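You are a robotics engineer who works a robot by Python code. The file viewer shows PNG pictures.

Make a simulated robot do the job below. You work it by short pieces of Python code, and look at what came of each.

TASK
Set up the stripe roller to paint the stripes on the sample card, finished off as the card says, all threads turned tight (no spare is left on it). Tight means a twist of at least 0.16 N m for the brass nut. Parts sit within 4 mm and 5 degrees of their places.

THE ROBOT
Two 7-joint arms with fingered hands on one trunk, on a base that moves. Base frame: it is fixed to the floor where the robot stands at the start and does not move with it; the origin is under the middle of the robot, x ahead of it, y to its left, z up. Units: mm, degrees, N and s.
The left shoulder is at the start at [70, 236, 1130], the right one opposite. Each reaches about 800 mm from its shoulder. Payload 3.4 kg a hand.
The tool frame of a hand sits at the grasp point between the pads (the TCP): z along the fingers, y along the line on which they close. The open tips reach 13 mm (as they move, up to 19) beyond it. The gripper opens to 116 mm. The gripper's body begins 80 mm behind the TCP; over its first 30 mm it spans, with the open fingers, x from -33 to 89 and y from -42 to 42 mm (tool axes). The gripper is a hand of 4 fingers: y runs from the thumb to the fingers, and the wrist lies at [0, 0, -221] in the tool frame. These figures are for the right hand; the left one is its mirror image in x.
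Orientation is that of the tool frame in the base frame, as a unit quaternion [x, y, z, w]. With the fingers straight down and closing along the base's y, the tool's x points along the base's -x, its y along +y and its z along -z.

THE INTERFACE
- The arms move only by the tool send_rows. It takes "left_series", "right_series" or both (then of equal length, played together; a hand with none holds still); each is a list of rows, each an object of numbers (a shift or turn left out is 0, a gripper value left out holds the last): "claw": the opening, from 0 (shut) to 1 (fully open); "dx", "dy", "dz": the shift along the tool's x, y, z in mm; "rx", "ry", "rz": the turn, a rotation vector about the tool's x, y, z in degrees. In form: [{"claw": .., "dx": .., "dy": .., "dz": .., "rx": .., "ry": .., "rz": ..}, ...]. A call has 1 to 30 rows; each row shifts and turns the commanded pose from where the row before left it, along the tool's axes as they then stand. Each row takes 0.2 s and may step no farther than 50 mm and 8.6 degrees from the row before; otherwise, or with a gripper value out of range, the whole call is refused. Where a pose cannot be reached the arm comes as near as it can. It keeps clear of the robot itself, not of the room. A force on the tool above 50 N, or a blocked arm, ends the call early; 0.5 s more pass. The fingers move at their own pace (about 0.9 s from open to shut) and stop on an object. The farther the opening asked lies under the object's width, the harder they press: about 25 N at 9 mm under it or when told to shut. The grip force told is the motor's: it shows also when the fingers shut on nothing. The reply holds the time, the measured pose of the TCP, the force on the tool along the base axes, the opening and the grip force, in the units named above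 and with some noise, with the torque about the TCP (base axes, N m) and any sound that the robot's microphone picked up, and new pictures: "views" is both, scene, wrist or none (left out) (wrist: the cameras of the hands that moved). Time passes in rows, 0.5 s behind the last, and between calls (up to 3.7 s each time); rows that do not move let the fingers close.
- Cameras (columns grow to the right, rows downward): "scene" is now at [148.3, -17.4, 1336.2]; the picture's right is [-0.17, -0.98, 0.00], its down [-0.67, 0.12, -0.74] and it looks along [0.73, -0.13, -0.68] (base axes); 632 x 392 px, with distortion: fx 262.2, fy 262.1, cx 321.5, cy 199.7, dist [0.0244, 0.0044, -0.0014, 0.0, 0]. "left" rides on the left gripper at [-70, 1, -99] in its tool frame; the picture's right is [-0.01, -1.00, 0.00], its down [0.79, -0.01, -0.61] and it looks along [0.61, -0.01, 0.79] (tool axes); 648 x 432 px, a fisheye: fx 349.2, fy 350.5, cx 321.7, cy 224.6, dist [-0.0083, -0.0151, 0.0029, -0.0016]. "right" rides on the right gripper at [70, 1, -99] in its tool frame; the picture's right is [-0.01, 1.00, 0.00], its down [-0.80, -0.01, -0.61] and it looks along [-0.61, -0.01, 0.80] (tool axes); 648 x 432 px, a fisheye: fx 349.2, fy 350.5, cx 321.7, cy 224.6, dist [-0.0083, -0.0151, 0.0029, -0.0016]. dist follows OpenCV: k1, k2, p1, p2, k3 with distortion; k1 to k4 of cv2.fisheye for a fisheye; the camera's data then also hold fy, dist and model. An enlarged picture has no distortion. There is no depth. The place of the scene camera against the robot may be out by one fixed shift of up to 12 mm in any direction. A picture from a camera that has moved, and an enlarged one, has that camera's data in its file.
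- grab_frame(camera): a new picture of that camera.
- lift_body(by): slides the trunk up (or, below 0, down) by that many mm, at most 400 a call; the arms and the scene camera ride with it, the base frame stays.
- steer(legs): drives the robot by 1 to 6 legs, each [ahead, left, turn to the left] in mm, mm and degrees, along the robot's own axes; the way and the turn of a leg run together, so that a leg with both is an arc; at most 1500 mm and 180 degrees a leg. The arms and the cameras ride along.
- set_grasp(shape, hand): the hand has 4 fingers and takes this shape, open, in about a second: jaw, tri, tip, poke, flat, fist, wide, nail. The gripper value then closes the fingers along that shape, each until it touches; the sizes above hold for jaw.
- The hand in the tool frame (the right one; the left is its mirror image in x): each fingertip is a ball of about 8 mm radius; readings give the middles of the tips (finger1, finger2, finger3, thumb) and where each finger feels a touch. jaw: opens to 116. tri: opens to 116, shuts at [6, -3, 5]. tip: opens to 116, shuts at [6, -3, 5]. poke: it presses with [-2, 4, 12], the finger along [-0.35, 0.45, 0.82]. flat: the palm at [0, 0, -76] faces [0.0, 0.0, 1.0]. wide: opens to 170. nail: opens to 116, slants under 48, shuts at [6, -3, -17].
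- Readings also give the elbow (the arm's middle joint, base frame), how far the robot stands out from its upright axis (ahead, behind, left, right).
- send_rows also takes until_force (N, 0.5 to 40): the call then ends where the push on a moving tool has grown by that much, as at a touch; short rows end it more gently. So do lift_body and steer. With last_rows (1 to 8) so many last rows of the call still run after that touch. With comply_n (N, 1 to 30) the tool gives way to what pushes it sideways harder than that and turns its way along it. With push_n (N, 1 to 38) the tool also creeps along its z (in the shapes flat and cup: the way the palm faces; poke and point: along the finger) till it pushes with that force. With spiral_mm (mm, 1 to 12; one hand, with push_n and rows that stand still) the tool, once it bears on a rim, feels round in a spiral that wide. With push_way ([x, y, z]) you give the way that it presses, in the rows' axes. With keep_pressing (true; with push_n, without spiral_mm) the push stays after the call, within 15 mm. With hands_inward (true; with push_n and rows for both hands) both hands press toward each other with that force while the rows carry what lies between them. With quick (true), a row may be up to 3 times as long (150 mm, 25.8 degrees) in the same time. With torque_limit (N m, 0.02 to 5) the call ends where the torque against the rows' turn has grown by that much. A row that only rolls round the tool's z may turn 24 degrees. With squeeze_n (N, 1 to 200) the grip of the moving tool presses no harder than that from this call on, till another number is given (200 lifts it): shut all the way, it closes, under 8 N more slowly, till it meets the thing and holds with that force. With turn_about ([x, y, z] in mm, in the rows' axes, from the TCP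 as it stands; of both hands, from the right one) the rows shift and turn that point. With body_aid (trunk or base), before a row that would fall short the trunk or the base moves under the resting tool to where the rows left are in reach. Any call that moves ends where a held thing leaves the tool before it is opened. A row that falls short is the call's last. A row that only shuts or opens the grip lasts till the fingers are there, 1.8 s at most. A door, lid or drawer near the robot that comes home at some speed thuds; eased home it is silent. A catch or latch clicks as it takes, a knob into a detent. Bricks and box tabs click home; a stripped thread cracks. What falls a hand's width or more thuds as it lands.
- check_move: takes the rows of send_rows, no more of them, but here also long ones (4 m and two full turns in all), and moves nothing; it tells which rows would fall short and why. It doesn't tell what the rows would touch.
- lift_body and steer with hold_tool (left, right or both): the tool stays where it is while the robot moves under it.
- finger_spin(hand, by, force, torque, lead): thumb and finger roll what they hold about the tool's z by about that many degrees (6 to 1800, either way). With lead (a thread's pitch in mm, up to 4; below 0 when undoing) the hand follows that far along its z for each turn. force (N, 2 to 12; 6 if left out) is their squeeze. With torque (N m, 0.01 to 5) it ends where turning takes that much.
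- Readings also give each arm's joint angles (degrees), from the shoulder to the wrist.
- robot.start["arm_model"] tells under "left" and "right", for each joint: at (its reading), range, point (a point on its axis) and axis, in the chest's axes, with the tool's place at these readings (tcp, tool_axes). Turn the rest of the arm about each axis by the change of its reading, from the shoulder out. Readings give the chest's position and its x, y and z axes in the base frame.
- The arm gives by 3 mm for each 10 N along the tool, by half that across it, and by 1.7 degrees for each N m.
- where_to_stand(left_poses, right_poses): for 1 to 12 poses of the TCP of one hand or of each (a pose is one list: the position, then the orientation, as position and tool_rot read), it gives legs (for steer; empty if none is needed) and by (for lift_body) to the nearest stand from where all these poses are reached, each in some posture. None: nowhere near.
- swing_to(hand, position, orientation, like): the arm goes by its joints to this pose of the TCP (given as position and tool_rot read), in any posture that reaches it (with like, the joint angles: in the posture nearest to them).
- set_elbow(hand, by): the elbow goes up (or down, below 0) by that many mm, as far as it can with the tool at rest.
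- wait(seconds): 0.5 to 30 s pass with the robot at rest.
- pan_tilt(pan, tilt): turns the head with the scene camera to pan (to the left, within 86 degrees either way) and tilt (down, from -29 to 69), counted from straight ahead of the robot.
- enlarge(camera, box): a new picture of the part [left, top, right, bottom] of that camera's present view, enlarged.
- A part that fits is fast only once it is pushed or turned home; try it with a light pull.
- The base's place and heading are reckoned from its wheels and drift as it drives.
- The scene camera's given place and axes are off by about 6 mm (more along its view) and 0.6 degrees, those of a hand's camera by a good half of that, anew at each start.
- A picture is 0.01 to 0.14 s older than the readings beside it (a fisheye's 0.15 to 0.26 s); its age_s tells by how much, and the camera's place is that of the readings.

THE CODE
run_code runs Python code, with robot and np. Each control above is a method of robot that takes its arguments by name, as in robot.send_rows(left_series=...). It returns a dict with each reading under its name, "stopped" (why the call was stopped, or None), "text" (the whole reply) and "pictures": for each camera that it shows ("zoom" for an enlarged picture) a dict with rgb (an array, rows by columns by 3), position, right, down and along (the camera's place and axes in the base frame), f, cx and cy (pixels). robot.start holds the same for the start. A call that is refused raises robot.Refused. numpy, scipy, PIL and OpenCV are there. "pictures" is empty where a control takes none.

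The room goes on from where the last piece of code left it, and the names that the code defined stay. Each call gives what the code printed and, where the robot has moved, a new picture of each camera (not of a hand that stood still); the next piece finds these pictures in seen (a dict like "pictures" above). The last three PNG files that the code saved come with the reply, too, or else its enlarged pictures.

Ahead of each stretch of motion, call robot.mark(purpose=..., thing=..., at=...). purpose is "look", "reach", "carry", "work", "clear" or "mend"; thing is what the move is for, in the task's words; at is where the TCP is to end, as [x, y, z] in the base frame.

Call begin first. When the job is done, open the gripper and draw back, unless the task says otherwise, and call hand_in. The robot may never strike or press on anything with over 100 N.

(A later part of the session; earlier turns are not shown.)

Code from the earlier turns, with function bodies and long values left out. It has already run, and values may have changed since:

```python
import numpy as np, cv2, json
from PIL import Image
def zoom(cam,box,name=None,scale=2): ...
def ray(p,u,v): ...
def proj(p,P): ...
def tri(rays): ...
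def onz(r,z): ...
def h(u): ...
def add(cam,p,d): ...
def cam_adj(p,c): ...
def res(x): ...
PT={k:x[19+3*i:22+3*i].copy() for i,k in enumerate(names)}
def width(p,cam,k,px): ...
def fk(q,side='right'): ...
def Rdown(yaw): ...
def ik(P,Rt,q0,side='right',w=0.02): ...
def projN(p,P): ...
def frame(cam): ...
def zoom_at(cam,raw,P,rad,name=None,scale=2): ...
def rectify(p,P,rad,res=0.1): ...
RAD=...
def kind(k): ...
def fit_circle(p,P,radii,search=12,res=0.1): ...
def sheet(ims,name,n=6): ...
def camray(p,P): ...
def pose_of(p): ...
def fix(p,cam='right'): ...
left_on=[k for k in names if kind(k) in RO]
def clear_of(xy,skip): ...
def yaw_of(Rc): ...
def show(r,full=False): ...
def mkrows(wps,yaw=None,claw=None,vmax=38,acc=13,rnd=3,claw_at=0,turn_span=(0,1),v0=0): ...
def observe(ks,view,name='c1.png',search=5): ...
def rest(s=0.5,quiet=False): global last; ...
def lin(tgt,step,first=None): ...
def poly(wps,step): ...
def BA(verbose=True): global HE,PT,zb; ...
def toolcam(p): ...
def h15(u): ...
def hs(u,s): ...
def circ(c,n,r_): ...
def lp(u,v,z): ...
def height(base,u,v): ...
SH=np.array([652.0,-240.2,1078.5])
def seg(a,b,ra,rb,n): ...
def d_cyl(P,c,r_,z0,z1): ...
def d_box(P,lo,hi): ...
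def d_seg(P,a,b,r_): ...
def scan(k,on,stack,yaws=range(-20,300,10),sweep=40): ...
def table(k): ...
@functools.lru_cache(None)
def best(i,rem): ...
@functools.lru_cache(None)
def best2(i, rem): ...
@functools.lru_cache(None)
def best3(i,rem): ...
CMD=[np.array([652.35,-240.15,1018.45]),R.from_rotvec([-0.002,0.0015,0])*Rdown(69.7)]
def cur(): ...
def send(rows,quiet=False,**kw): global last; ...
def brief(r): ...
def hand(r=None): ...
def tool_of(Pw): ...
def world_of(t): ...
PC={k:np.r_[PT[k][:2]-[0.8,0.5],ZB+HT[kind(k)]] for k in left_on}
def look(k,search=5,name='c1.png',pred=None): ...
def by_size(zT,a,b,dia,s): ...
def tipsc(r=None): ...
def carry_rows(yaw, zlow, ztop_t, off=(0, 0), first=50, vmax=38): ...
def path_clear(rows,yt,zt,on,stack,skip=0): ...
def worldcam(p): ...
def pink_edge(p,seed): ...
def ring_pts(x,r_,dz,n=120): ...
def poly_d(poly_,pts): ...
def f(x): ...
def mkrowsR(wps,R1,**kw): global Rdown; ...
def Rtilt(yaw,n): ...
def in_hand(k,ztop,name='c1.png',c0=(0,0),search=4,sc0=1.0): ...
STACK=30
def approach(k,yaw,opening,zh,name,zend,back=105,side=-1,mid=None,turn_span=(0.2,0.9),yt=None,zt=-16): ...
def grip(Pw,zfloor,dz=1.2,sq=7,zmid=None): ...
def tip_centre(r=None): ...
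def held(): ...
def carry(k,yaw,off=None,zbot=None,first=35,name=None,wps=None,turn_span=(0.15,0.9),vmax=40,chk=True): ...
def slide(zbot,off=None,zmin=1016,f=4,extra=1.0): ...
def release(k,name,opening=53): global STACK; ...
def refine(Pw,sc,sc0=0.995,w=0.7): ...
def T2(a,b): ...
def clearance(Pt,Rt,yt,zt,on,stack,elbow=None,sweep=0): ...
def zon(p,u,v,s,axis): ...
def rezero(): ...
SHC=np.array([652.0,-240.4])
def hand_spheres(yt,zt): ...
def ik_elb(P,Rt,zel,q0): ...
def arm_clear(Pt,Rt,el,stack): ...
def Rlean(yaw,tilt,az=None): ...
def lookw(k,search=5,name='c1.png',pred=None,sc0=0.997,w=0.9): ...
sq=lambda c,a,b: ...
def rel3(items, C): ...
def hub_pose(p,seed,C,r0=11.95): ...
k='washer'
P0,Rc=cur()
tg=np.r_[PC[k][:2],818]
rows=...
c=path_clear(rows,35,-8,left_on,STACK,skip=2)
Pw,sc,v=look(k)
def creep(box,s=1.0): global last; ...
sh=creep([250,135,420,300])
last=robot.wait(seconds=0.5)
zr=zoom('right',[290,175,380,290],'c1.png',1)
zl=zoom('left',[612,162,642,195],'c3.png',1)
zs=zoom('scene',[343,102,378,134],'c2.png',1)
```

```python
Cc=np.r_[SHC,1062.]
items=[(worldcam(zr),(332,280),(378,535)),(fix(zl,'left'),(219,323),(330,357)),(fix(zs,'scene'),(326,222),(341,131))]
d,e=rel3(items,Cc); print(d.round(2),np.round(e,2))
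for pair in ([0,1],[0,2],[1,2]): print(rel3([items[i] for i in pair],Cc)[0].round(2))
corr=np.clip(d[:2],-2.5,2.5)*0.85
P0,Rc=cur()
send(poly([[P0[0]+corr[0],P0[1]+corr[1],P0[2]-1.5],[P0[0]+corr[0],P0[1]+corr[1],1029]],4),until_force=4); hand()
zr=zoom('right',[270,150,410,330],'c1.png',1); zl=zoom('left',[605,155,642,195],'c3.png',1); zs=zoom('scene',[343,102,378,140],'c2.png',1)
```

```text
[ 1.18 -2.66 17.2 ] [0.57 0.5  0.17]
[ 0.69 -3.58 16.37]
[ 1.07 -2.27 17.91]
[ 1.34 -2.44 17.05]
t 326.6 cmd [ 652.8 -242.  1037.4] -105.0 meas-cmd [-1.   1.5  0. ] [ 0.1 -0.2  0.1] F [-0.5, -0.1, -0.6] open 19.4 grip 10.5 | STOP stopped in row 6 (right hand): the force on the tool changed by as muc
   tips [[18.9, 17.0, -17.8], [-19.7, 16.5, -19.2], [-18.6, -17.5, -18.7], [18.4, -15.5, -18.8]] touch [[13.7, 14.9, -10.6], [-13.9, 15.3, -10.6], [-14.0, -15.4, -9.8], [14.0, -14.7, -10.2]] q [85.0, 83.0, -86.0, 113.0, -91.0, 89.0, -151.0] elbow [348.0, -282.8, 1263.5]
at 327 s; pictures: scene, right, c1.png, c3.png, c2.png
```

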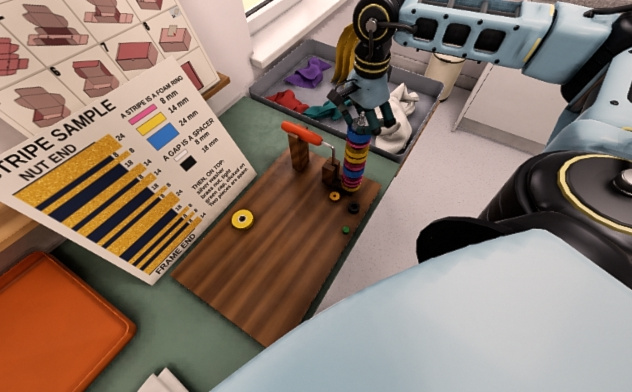

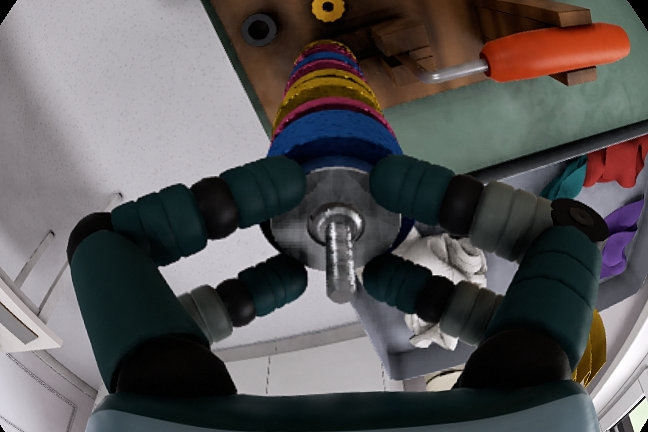

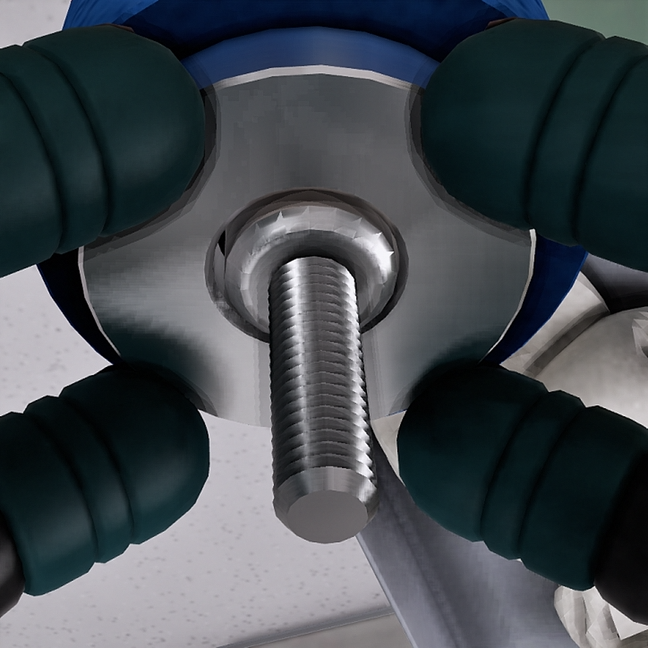

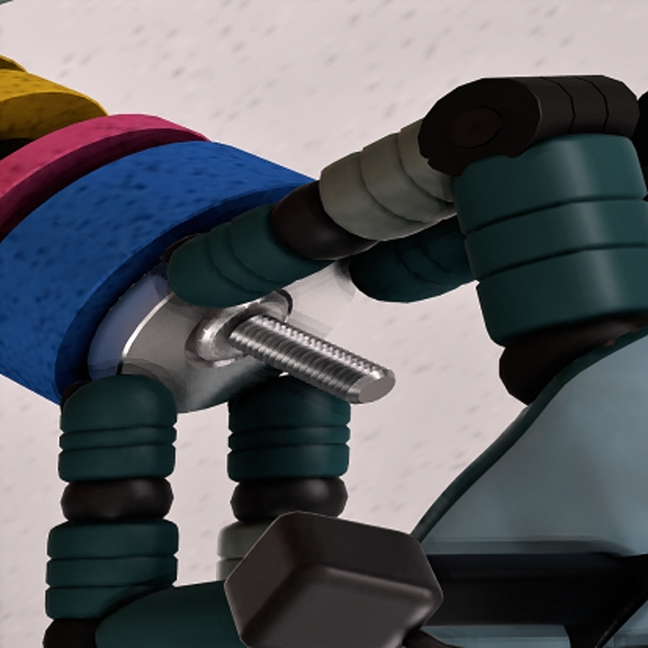

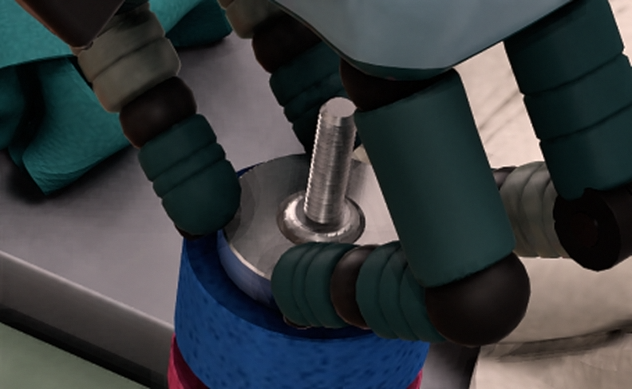

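```python
zs=zoom('scene',[322,186,350,206],'c2.png',1.5); zs2=zoom('scene',[334,221,358,238],'c3.png',1.2)
res_=[]
nutc=PT['nut'][:2]
for yaw in range(245,292,5):
  for tilt in (4,6,8):
    for daz in (-20,0,20):
        Rt=Rlean(yaw,tilt,az=yaw-180+daz)
        # lowest nail 0.5 over the board
        tipsT=np.array([[sx,sy*24,-15.5+9.5] for sx in(-24,24) for sy in(-1,1)]); low=Rt.apply(tipsT)[:,2].min()
        Pt=np.r_[nutc-Rt.apply([-19,0,-16])[:2],801.5-low]
        hc=clearance(Pt,Rt,24,-15.5,['Kd','cap','Yb'],224,sweep=20)
        out=[]
        for zel in (1180,1100):
            q,el,e=ik_elb(Pt,Rt,zel,np.array([55,58,-90,96,-115,62,-135.])); out.append(arm_clear(Pt,Rt,el,224))
        res_.append((round(min(hc[0],out[0][0]+4,out[0][1]+8),1),yaw,tilt,daz,round(hc[0],1),hc[1],out,round(q[6]),round(float((Pt+Rt.apply([-19,0,-16]))[2]-801),1)))
for r_ in sorted(res_,reverse=True)[:8]: print(r_)
for t in (4,6): print(sorted([a for a in res_ if a[2]==t],reverse=True)[:3])
```

```text
(7.1, 285, 8, -20, 7.1, 'Kd', [[23.6, 12.8], [20.8, 22.5]], -171, 17.2)
(6.4, 280, 8, -20, 6.4, 'Kd', [[24.8, 11.3], [21.9, 21.4]], -167, 17.2)
(6.4, 270, 8, -20, 6.4, 'Kd', [[26.5, 8.1], [23.6, 18.2]], -157, 17.2)
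(6.2, 275, 8, -20, 6.2, 'Kd', [[25.7, 9.7], [22.9, 20.0]], -162, 17.2)
(6.0, 265, 8, -20, 6.0, 'stack', [[27.0, 6.3], [24.2, 16.4]], -153, 17.2)
(5.3, 285, 6, -20, 5.3, 'Kd', [[16.1, 8.4], [13.5, 17.3]], -173, 15.5)
(5.2, 290, 8, -20, 5.2, 'Kd', [[22.2, 14.3], [19.5, 23.6]], -176, 17.2)
(5.2, 260, 8, -20, 5.2, 'stack', [[27.3, 4.3], [24.5, 14.4]], -148, 17.2)
[(3.7, 285, 4, -20, 3.7, 'Kd', [[8.5, 3.6], [6.1, 11.6]], -175, 13.9), (3.1, 290, 4, -20, 3.1, 'Kd', [[7.3, 4.5], [5.0, 12.0]], -180, 13.9), (2.7, 280, 4, -20, 2.7, 'Kd', [[9.6, 2.7], [7.2, 11.0]], -170, 13.9)]
[(5.3, 285, 6, -20, 5.3, 'Kd', [[16.1, 8.4], [13.5, 17.3]], -173, 15.5), (4.6, 280, 6, -20, 4.6, 'Kd', [[17.2, 7.2], [14.6, 16.3]], -168, 15.5), (4.3, 275, 6, -20, 4.3, 'Kd', [[18.1, 5.7], [15.5, 15.2]], -163, 15.5)]
at 327 s; pictures: c2.png, c3.png
```

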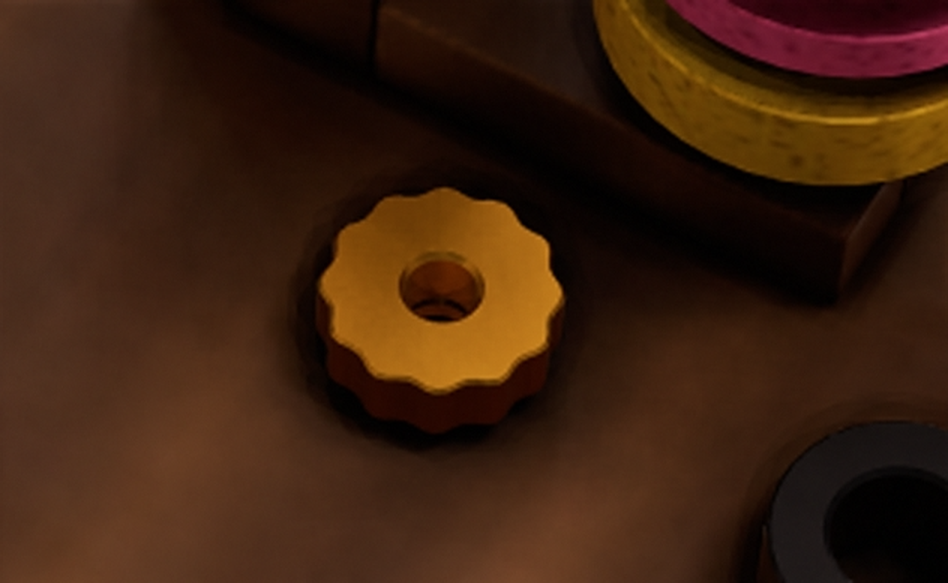

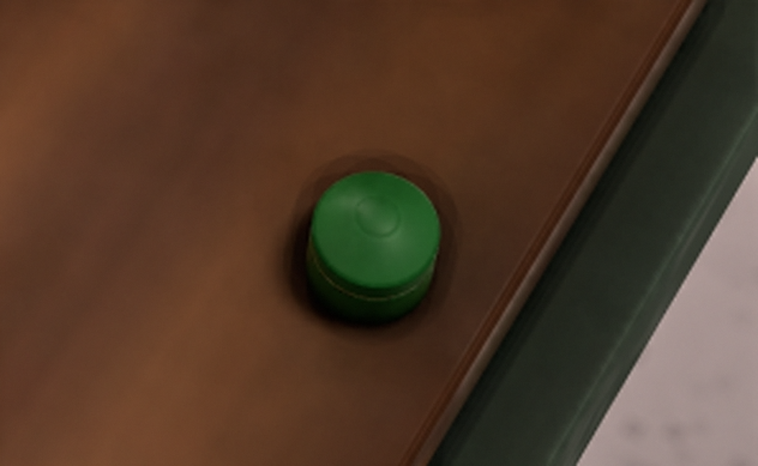

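```python
RN=Rlean(268,7,az=68)
tipsT=np.array([[sx,sy*24,-16.3+9.5] for sx in(-24,24) for sy in(-1,1)]); lowN=RN.apply(tipsT)[:,2].min()
PtN=np.r_[nutc-RN.apply([-19,0,-16.3])[:2],801.5-lowN]; print(PtN,clearance(PtN,RN,24,-16.3,['Kd','cap','Yb'],224,sweep=25))
release('washer','silver washer',opening=36)
CORR=np.array([0.5,-4.5])
out=np.array([np.cos(np.radians(72)),np.sin(np.radians(72)),0]); P0,Rc=cur()
tg=PtN+np.r_[CORR,-1]+out*30+[0,0,24]
rows=mkrowsR([P0+[0,0,22],P0+out*70+[0,0,22],P0+out*140+[0,0,-5],tg+out*25+[0,0,90],tg],RN,turn_span=(0.25,0.7),vmax=32)+[{},{}]
c=path_clear(rows,25,-16,left_on,STACK,skip=3); print(len(rows),c); assert c[0]>3
robot.mark(purpose='reach',thing='brass nut',at=[float(v) for v in PtN])
send(rows); hand(); print(arm_clear(np.array(last['right_position']),CMD[1],np.array(last['right_elbow']),STACK))
zs=zoom('scene',[275,100,390,225],'c2.png',1.6); zr=zoom('right',[250,160,420,330],'c1.png',1.3); zl=zoom('left',[490,70,648,225],'c3.png',1.3)
```

```text
[ 670.05750976 -167.2860804   798.499522  ] (4.956438209223201, 'stack')
t 328.0 cmd [ 652.8 -242.  1037.4] -105.0 meas-cmd [-1.2  1.9  0.2] [-0.  -0.2  0.1] F [0.14, -0.02, -0.11] open 35.0 grip 0.2 
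16 (16.7, 'stack', [669.0, -191.0, 1058.0])
t 331.3 cmd [ 679.8 -143.3  821.5] -92.1 meas-cmd [-0.9  2.5  0.8] [-0.  -0.2 -0. ] F [0.19, 0.13, -0.3] open 35.0 grip 0.1 
   tips [[18.3, 24.7, -17.2], [-18.6, 25.0, -16.6], [-19.6, -25.1, -16.7], [18.3, -24.5, -17.6]] touch None q [64.0, 56.0, -99.0, 102.0, -117.0, 70.0, -140.0] elbow [454.9, -252.6, 1185.5]
[51.6, 26.8]
at 331 s; pictures: scene, right, c2.png, c1.png, c3.png
```

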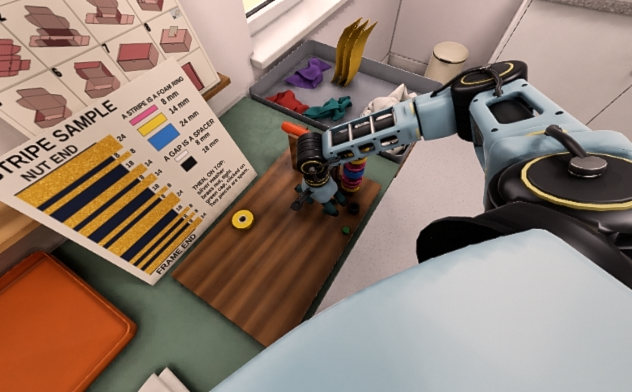

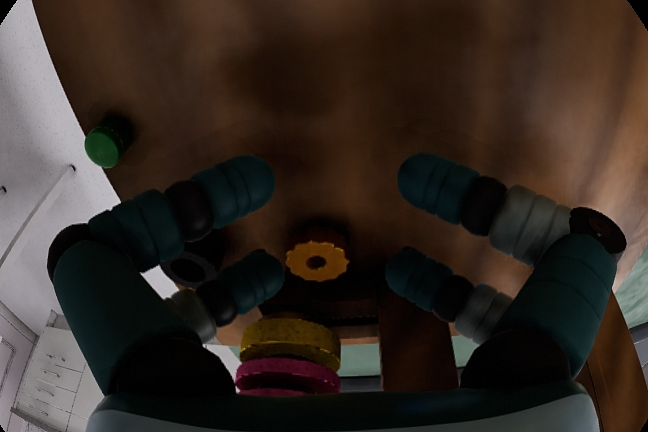

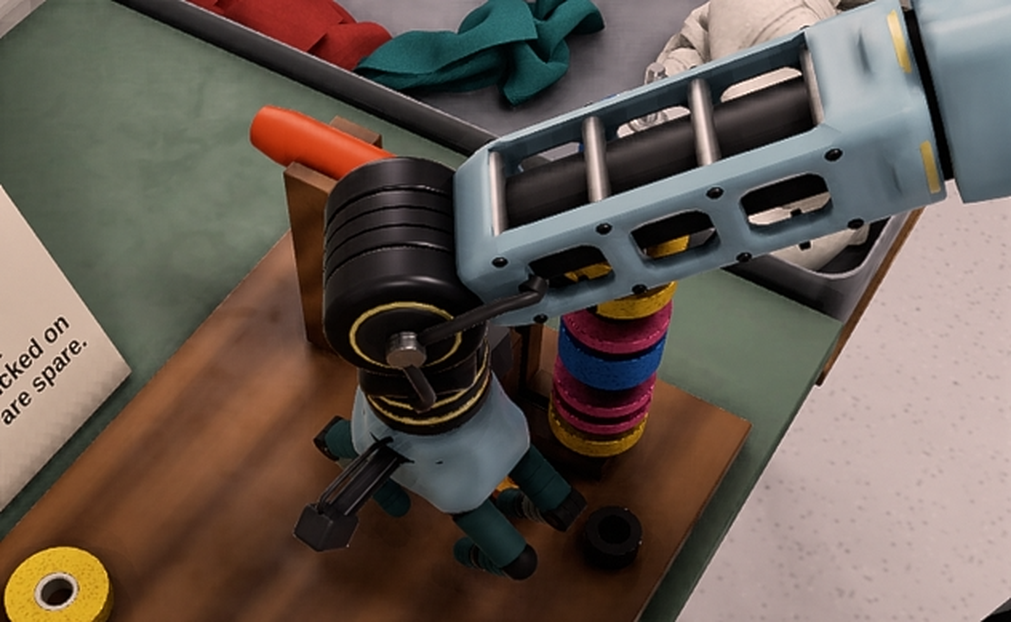

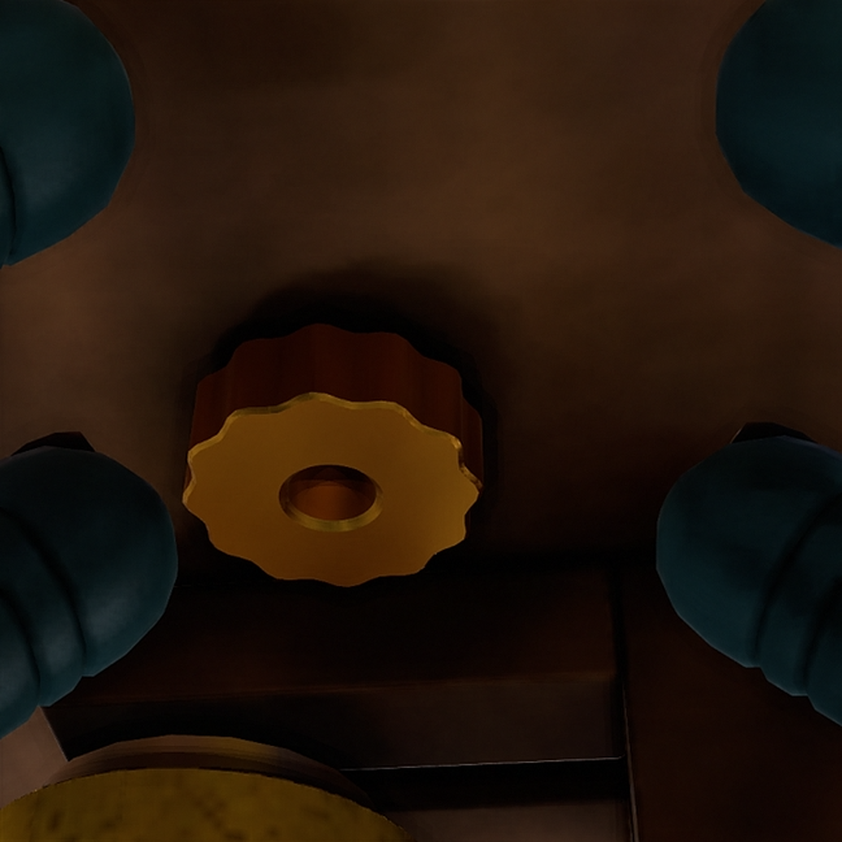

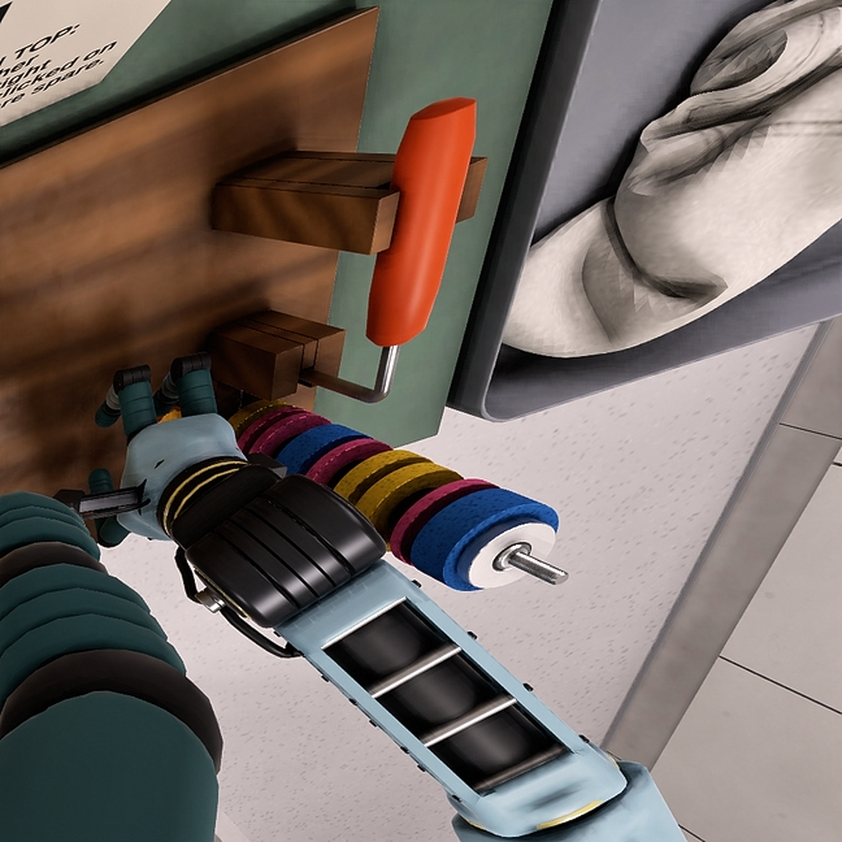

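```python
pr=frame('right'); Image.fromarray(pr['rgb']).resize((1296,864),Image.LANCZOS).save('r.png')
ps=frame('scene'); Image.fromarray(ps['rgb']).resize((1264,784),Image.LANCZOS).save('s.png')
zr=zoom('right',[250,190,400,330],'zr.png',1.5)
```

```text
at 331 s; pictures: r.png, s.png, zr.png
```

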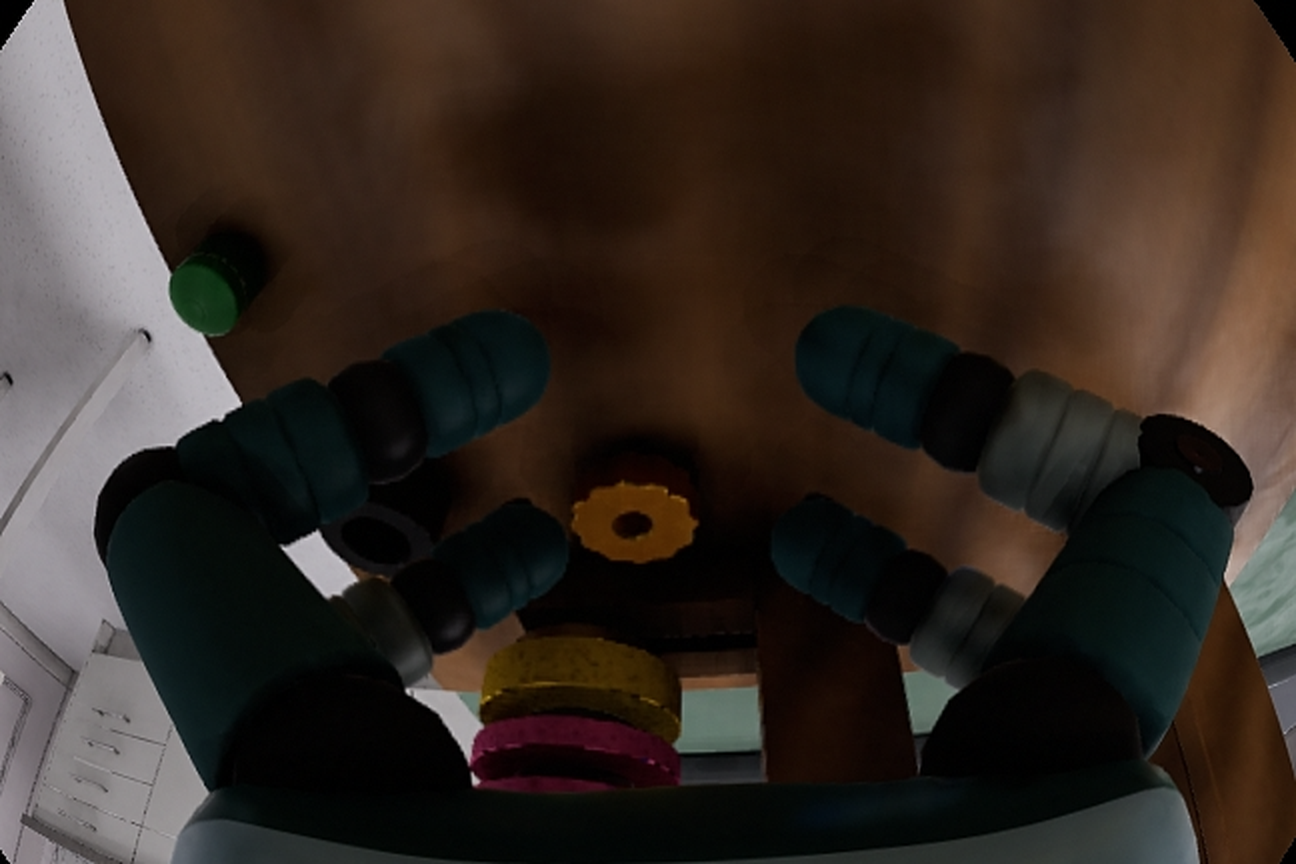

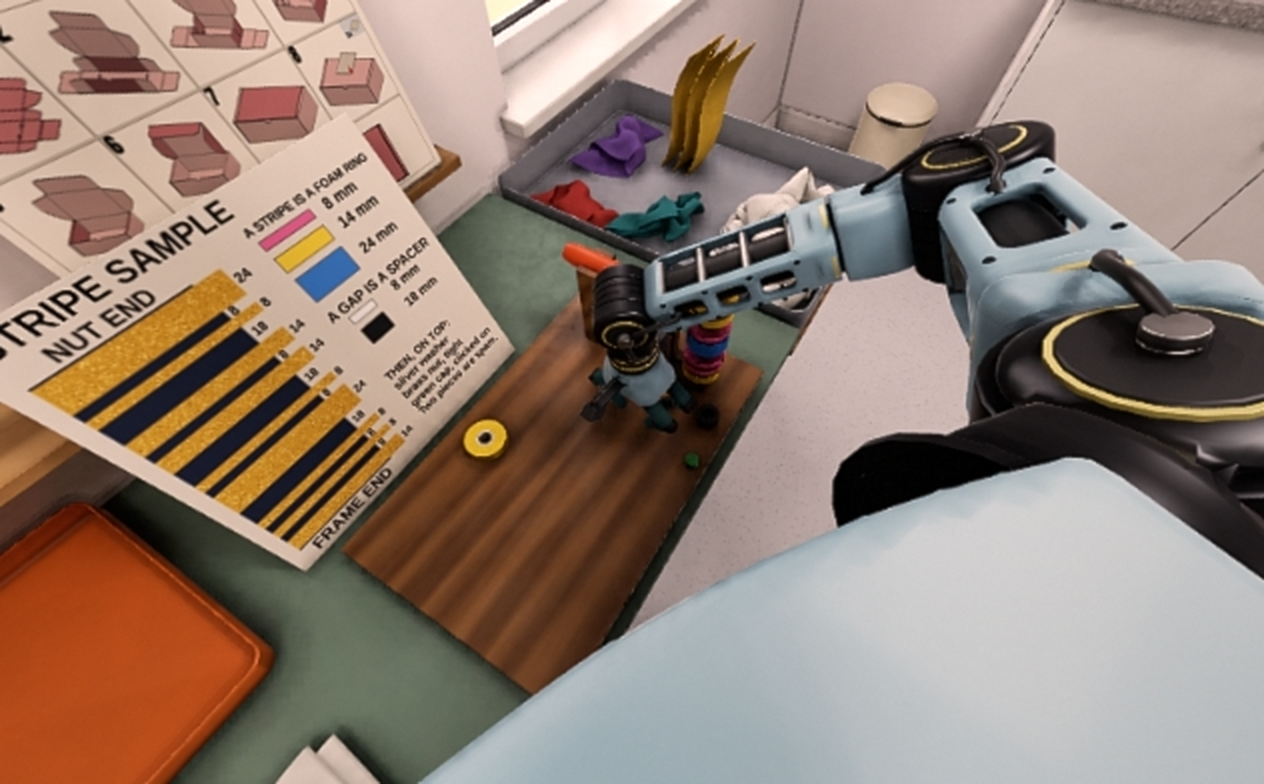

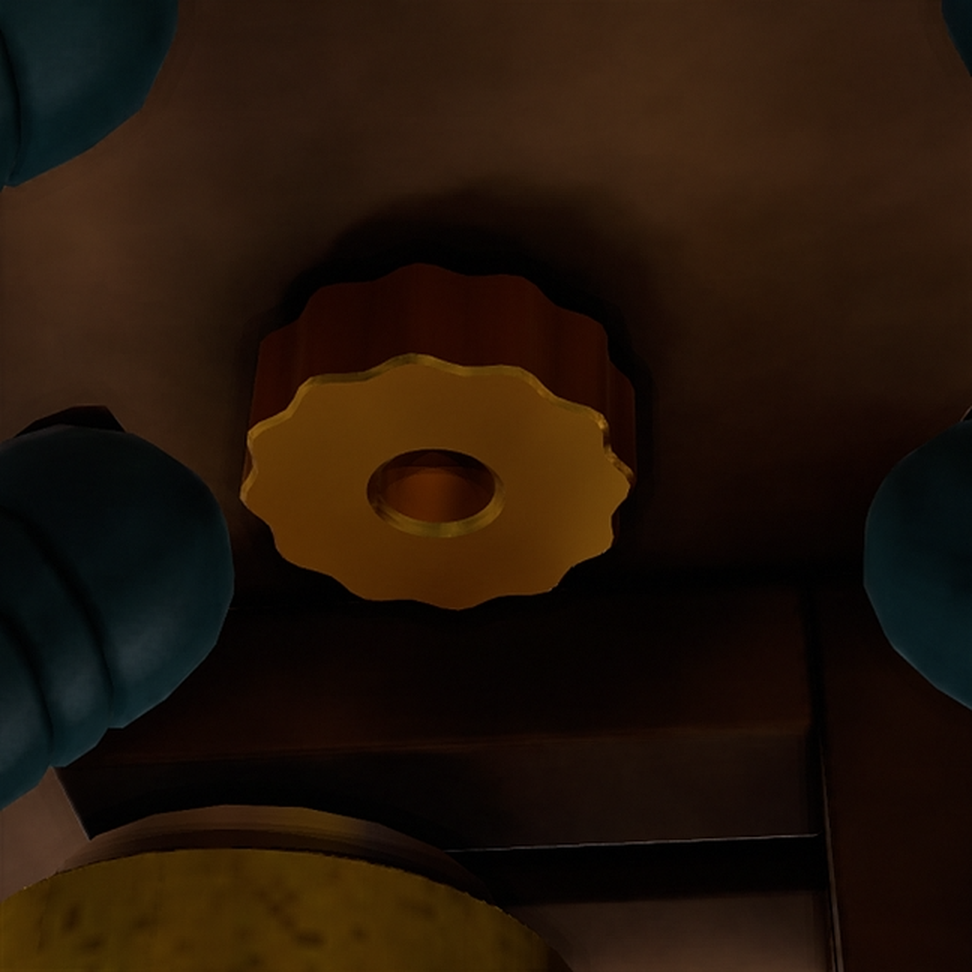

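```python
w=worldcam(zr); s=1.5
def U(u): return (u+0.5)/s-0.5
for zt in (812,814,816):
    c=onz(ray(w,U(435),U(493)),zt)
    lob=[(412,354),(520,368),(602,416),(634,480),(612,542),(552,590),(460,609),(366,601),(284,561),(242,494),(248,432),(310,378)]
    L=np.array([onz(ray(w,U(a),U(b)),zt) for a,b in lob]); cc=L.mean(0)
    print(zt,c.round(1),cc.round(1),np.linalg.norm(L-cc,axis=1).round(1))
    # lower edge of lobes
    for top,bot in (((412,354),(420,263)),((520,368),(520,277)),((310,378),(322,287)),((602,416),(600,324))):
        T=onz(ray(w,U(top[0]),U(top[1])),zt); o,d=ray(w,U(bot[0]),U(bot[1]))
        t=((T-o)[:2]@d[:2])/(d[:2]@d[:2]); print('   bottom z',(o+t*d)[2].round(1))
    h=[onz(ray(w,U(a),U(b)),zt) for a,b in((367,490),(504,495))]; print('  hole',np.linalg.norm(h[0]-h[1]).round(1))
print(w['position'])
print(robot.start['text'][:1500] if 'text' in robot.start else robot.start.keys())
```

```text
812 [ 670.7 -188.2  812. ] [ 670.8 -187.8  812. ] [14.7 14.7 14.6 14.5 14.3 14.7 14.7 15.  14.9 14.5 14.7 14.7]
   bottom z 803.1
   bottom z 803.1
   bottom z 803.0
   bottom z 803.0
  hole 10.1
814 [ 670.9 -185.7  814. ] [ 671.1 -185.3  814. ] [14.4 14.4 14.3 14.2 14.  14.4 14.4 14.7 14.6 14.2 14.4 14.4]
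   bottom z 805.3
   bottom z 805.3
   bottom z 805.2
   bottom z 805.2
  hole 9.9
816 [ 671.2 -183.3  816. ] [ 671.3 -182.9  816. ] [14.1 14.1 14.  13.9 13.7 14.1 14.1 14.4 14.3 13.9 14.2 14.1]
   bottom z 807.4
   bottom z 807.5
   bottom z 807.4
   bottom z 807.4
  hole 9.7
[682.41656543 -64.80747252 912.81320496]
clock: 0.0
left_position: [541.3, 158.9, 1219.5]
left_tool_rot: [-0.001, 1.0, 0.0, 0.0]
left_wrist_force: [0.7, -0.5, 0.4]
left_ft_torque: [-0.03, 0.01, 0.01]
left_opening: 116.1
left_grasp_force: 0.0
left_shape: jaw
left_fingertips: [[-19.3, 65.9, 6.0], [19.0, 65.7, 5.3], [18.8, -65.4, 5.0], [-18.1, -66.1, 5.4]]
left_joint angles: [129.9, 10.2, -109.1, 36.0, -57.4, 115.1, -63.5]
left_elbow: [286.0, 258.6, 1296.5]
right_position: [355.3, -206.8, 1148.4]
right_tool_rot: [0.0, 1.0, 0.0, 0.0]
right_wrist_force: [0.0, -0.6, -0.5]
right_ft_torque: [0.01, -0.02, 0.02]
right_opening: 116.1
right_grasp_force: 0.0
right_shape: jaw
right_fingertips: [[19.5, 65.9, 5.5], [-18.9, 65.9, 4.5], [-18.9, -66.4, 4.6], [18.4, -65.6, 4.9]]
right_joint angles: [-1.1, 146.5, 30.0, 111.7, -29.2, 86.0, 126.4]
right_elbow: [97.6, -377.6, 1364.3]
trunk travel left (down, up): [-637.0, 303.0]
robot x, y, heading: [-2.6, -0.5, 0.1]
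stands out: [636.0, 263.0, 329.0, 450.0]
chest position: [2.6, 0.3, 1129.1]
chest axes: [[1.0, 0.0, -0.0024], [0.0, 1.0, 0.0004], [0.0024, -0.0004, 1.0]]
head pan, tilt: [-10.1, 42.4]
at 331 s; pictures: none, as the robot has not moved
```

```python
Pn=np.array([670.8,-186.8,813.]); off=RN.apply([-19,0,-17]); print(off, SH, PT['Kd'])
for z in (808,800,795):
    Pt=np.array([Pn[0]-off[0],Pn[1]-off[1],z]); Ptm=Pt+[-1,2.5,0]
    print(Pt.round(1),clearance(Ptm,RN,25,-17,['Kd','cap'],STACK),clearance(Pt,RN,25,-17,['Kd','cap'],STACK),arm_clear(Ptm,RN,np.array([452,-262,1170.]),STACK))
pl=frame('left'); Image.fromarray(pl['rgb']).resize((1296,864),Image.LANCZOS).save('l.png')
zl=zoom('left',[520,80,648,240],'zl.png',1.3)
zs=zoom('scene',[290,120,390,230],'zs.png',1.3)
```

```text
[  0.16286504 -16.94411416  19.04915931] [ 652.  -240.2 1078.5] [ 606.33501909 -186.79010512  818.814279  ]
[ 670.6 -169.9  808. ] (4.6943650290253345, 'stack') (3.0182227873306005, 'stack') [23.0, 4.7]
[ 670.6 -169.9  800. ] (4.6943650290253345, 'stack') (3.0182227873306005, 'stack') [23.0, 3.8]
[ 670.6 -169.9  795. ] (2.471100383916486, 'Kd') (2.704245690857835, 'Kd') [23.0, 3.4]
at 331 s; pictures: l.png, zl.png, zs.png
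```

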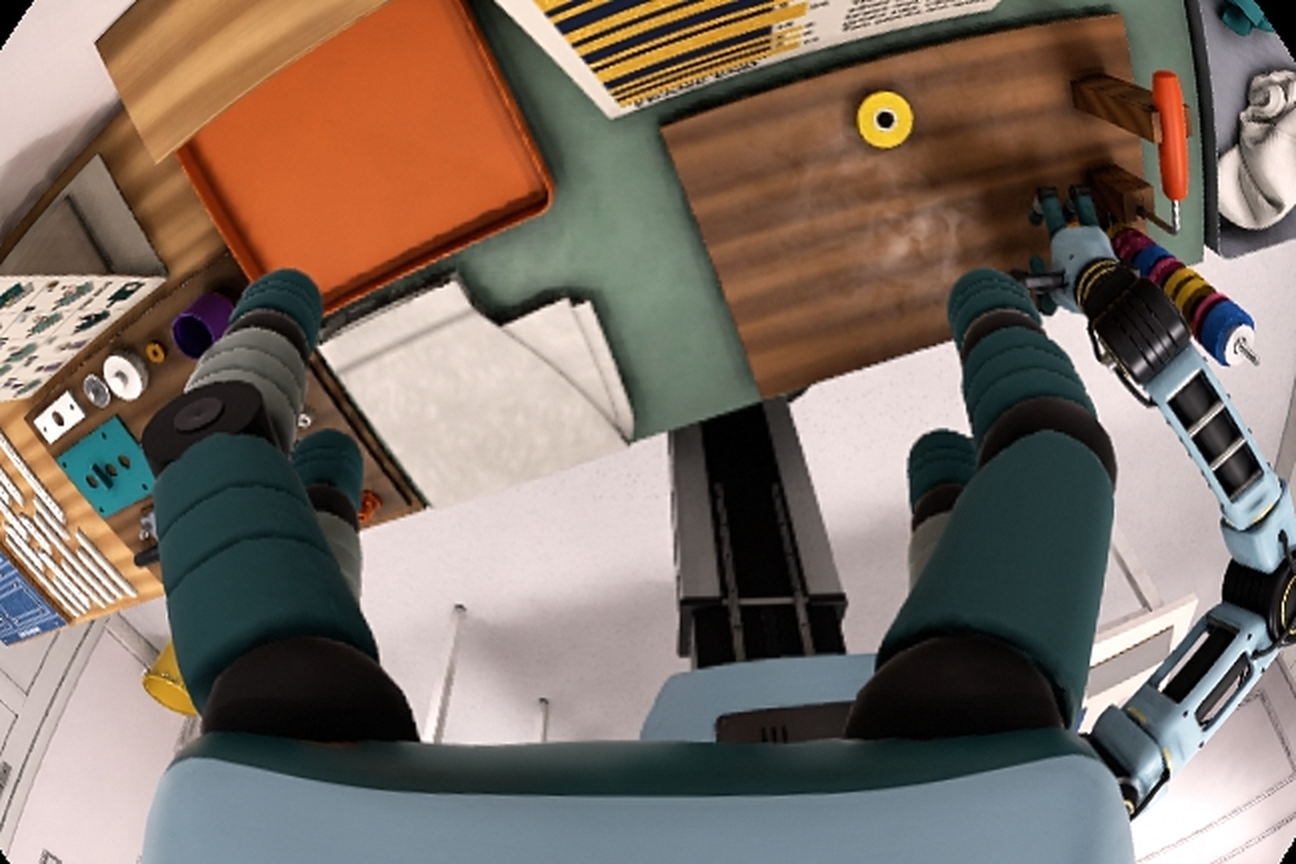

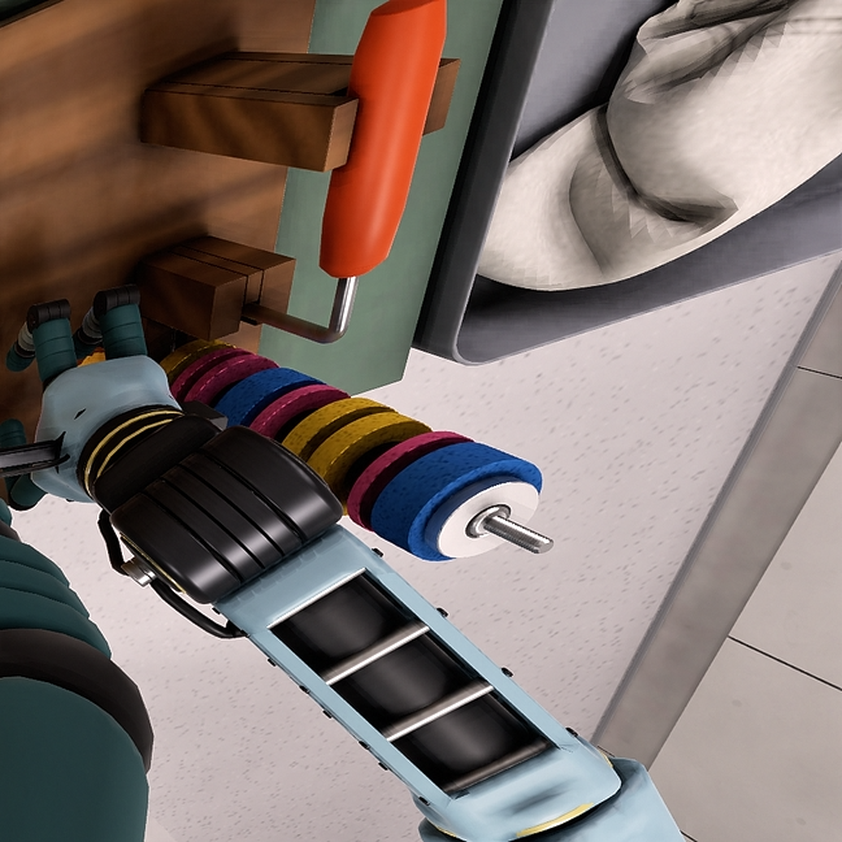

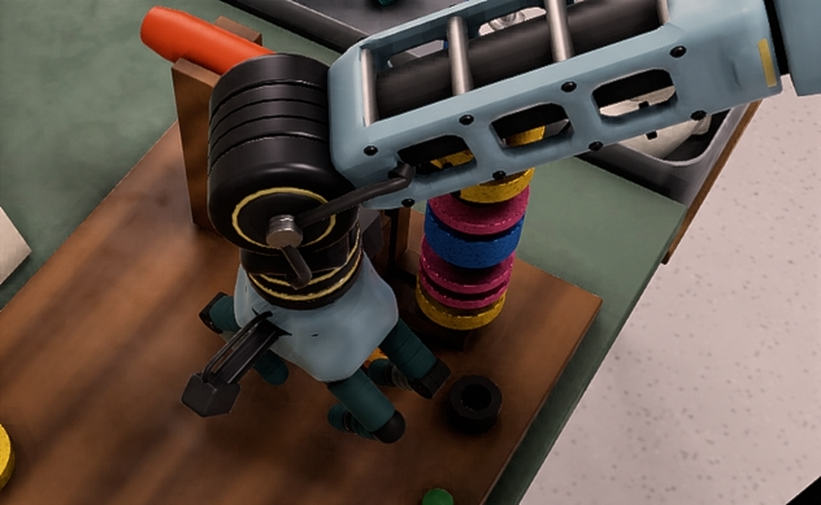

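```python
robot.mark(purpose='reach',thing='brass nut',at=[670.6,-169.0,796.0])
rows=mkrows([[671.5,-160,810],[670.6,-168.0,804]],vmax=6,acc=3)
print(len(rows))
send(rows+[{},{}],until_force=3); hand()
zr=zoom('right',[240,170,430,340],'zr.png',1.5)
zl=zoom('left',[520,80,648,240],'zl.png',1.3)
zs=zoom('scene',[290,120,390,230],'zs.png',1.3)
```

```text
8
t 333.5 cmd [ 670.6 -168.   804. ] -92.1 meas-cmd [-1.2  3.2  1. ] [-0.  -0.2 -0. ] F [0.21, -0.25, 0.04] open 35.0 grip 0.0 
   tips [[18.3, 24.7, -17.2], [-18.6, 25.0, -16.6], [-19.6, -25.1, -16.7], [18.3, -24.5, -17.6]] touch None q [62.0, 58.0, -100.0, 99.0, -117.0, 66.0, -143.0] elbow [444.9, -255.6, 1186.5]
at 334 s; pictures: scene, right, zr.png, zl.png, zs.png
```

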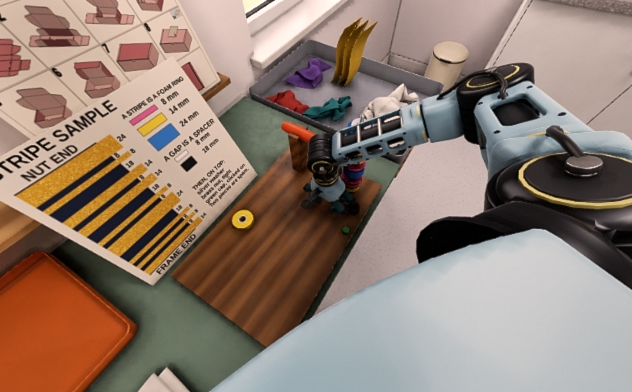

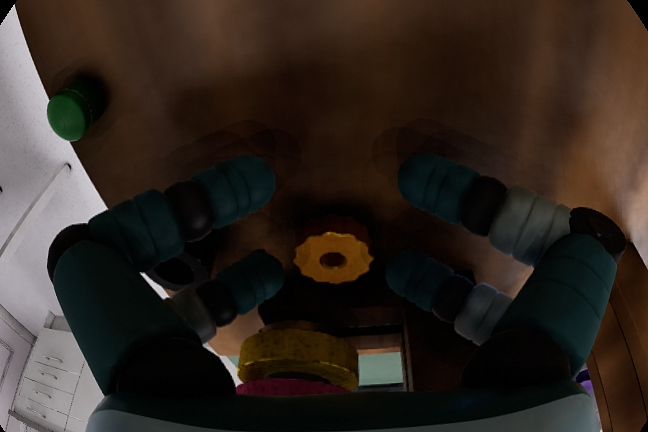

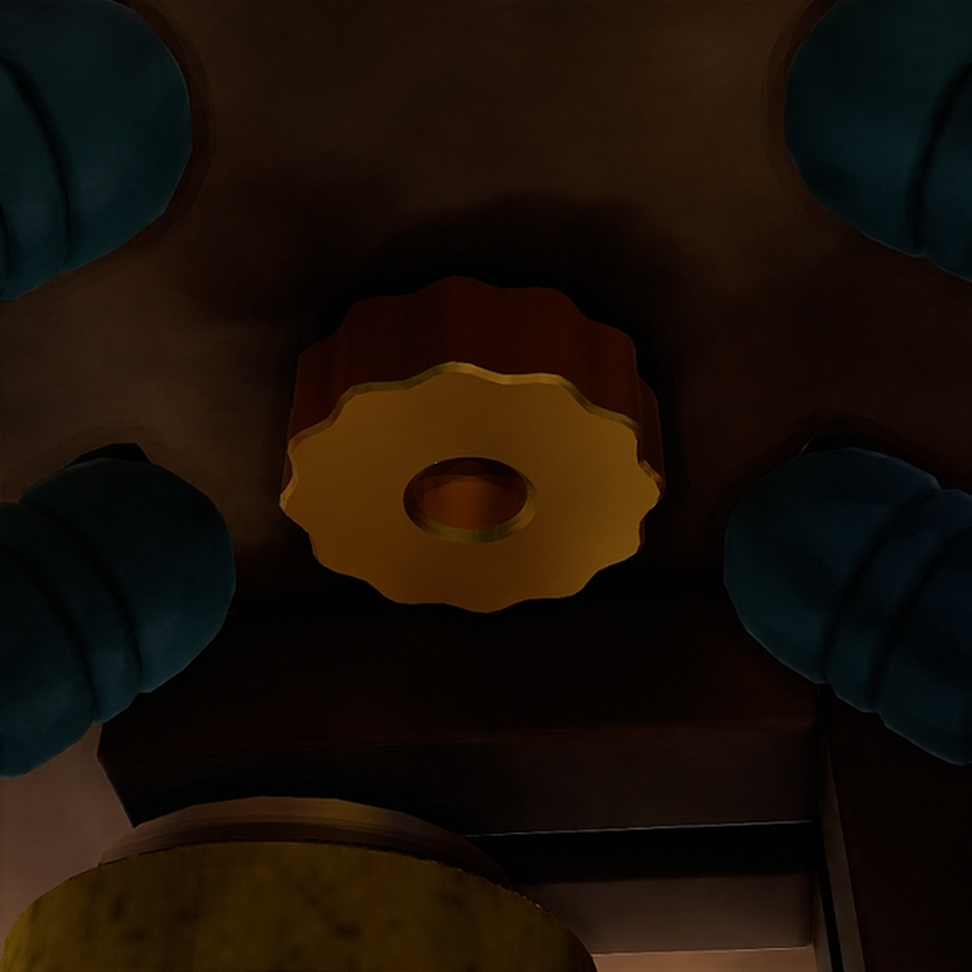

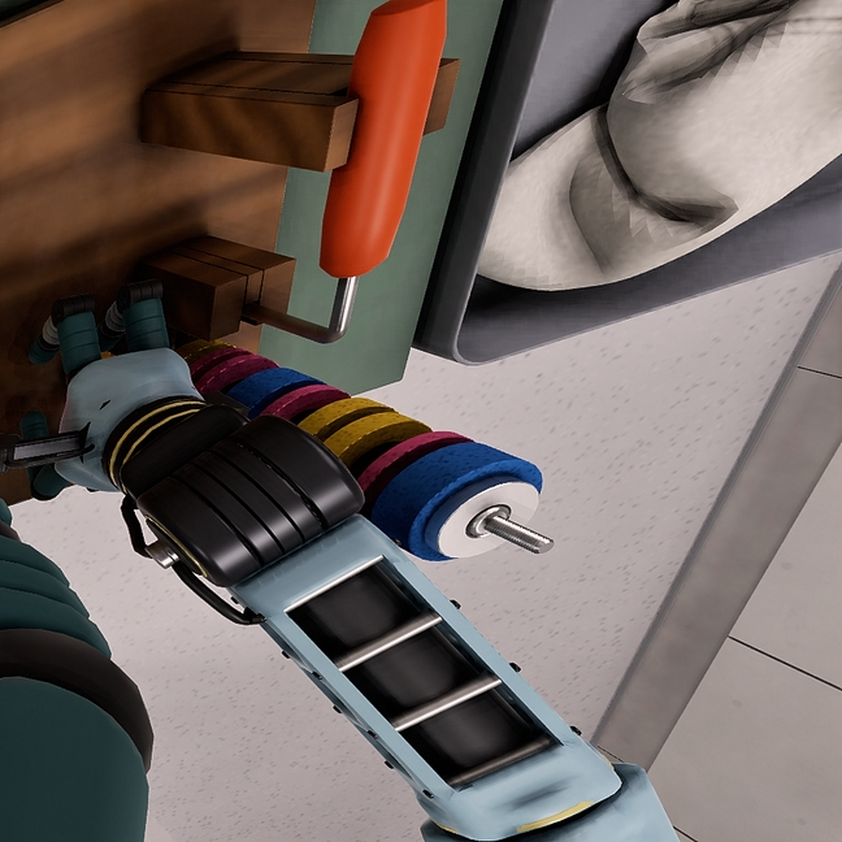

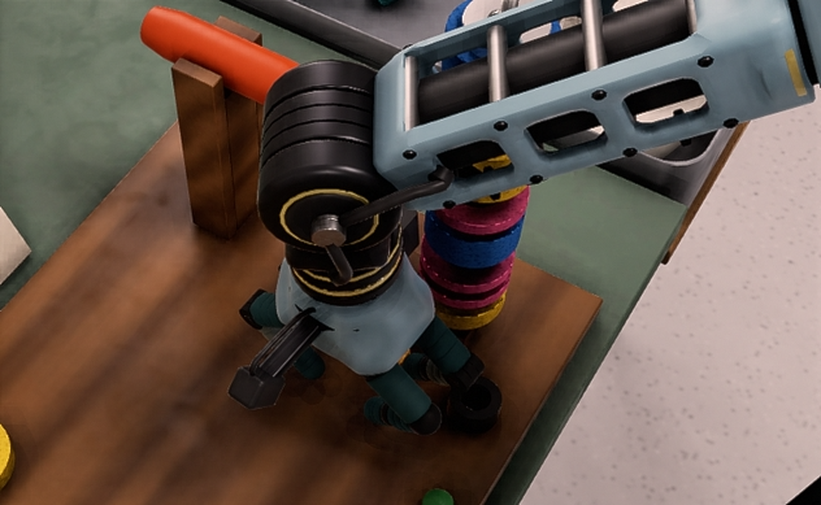

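```python
w1=w; w=worldcam(zr)
lob2=[(456,363),(560,375),(636,424),(665,489),(641,550),(578,595),(486,612),(396,603),(316,562),(280,505),(288,443),(350,386)]
for zt in (809,812,814,816):
    c=onz(ray(w,U(470),U(500)),zt)
    L=np.array([onz(ray(w,U(a),U(b)),zt) for a,b in lob2]); cc=L.mean(0)
    L1=np.array([onz(ray(w1,U(a),U(b)),zt) for a,b in lob]); c1=L1.mean(0)
    print(zt,c.round(1),cc.round(1),np.linalg.norm(L-cc,axis=1).mean().round(2),'| first view',c1.round(1),np.linalg.norm(L1-c1,axis=1).mean().round(2), 'tool',cur()[1].inv().apply(cc-cur()[0]).round(1))
# low block's foot and top edge as a check of height
for zt in (800,817):
    print(zt,[onz(ray(w,U(a),U(b)),zt).round(1) for a,b in ((800,600),(800,720),(120,752))])
```

```text
809 [ 669.6 -193.8  809. ] [ 669.6 -193.5  809. ] 15.63 | first view [ 670.5 -191.4  809. ] 15.11 tool [-25.9  -0.2  -2. ]
812 [ 669.7 -190.2  812. ] [ 669.7 -189.9  812. ] 15.09 | first view [ 670.8 -187.8  812. ] 14.67 tool [-22.7  -0.4  -5.4]
814 [ 669.8 -187.8  814. ] [ 669.8 -187.5  814. ] 14.73 | first view [ 671.1 -185.3  814. ] 14.38 tool [-20.5  -0.5  -7.7]
816 [ 669.9 -185.4  816. ] [ 669.9 -185.1  816. ] 14.36 | first view [ 671.3 -182.9  816. ] 14.09 tool [-18.3  -0.6 -10. ]
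800 [array([ 699.9, -219.5,  800. ]), array([ 702.2, -240. ,  800. ]), array([ 630.3, -247. ,  800. ])]
817 [array([ 695.1, -196.3,  817. ]), array([ 697. , -213.2,  817. ]), array([ 638., -219.,  817.])]
at 334 s; pictures: none, as the robot has not moved
```

```python
send(poly([[669.9,-171.0,800.5],[669.9,-171.0,791.5]],3),until_force=2.5); hand()
last=robot.wait(seconds=0.5); print(last['right_position'],last['right_mean force'],last['right_ft_torque'],last.get('right_touch'))
zr=zoom('right',[240,170,430,340],'zr.png',1.5)
zs=zoom('scene',[310,170,380,230],'zs.png',1.3)
```

```text
t 335.3 cmd [ 669.9 -171.   795.5] -92.1 meas-cmd [-0.4  3.6  0. ] [ 0.  -0.2 -0. ] F [-0.4, 0.0, 0.6] open 34.7 grip 0.1 | STOP stopped in row 5 (right hand): the force on the tool changed by as muc
   tips [[18.3, 24.7, -17.2], [-18.6, 25.0, -16.6], [-19.6, -25.1, -16.7], [18.3, -24.5, -17.6]] touch [[23.1, 23.2, -7.6], None, None, None] q [63.0, 57.0, -102.0, 98.0, -117.0, 64.0, -143.0] elbow [450.7, -254.8, 1184.8]
[669.0, -167.2, 795.8] [-0.11, -0.03, 1.4] [0.05, -0.09, -0.04] [[22.9, 24.0, -7.3], None, None, None]
at 336 s; pictures: scene, right, zr.png, zs.png
```

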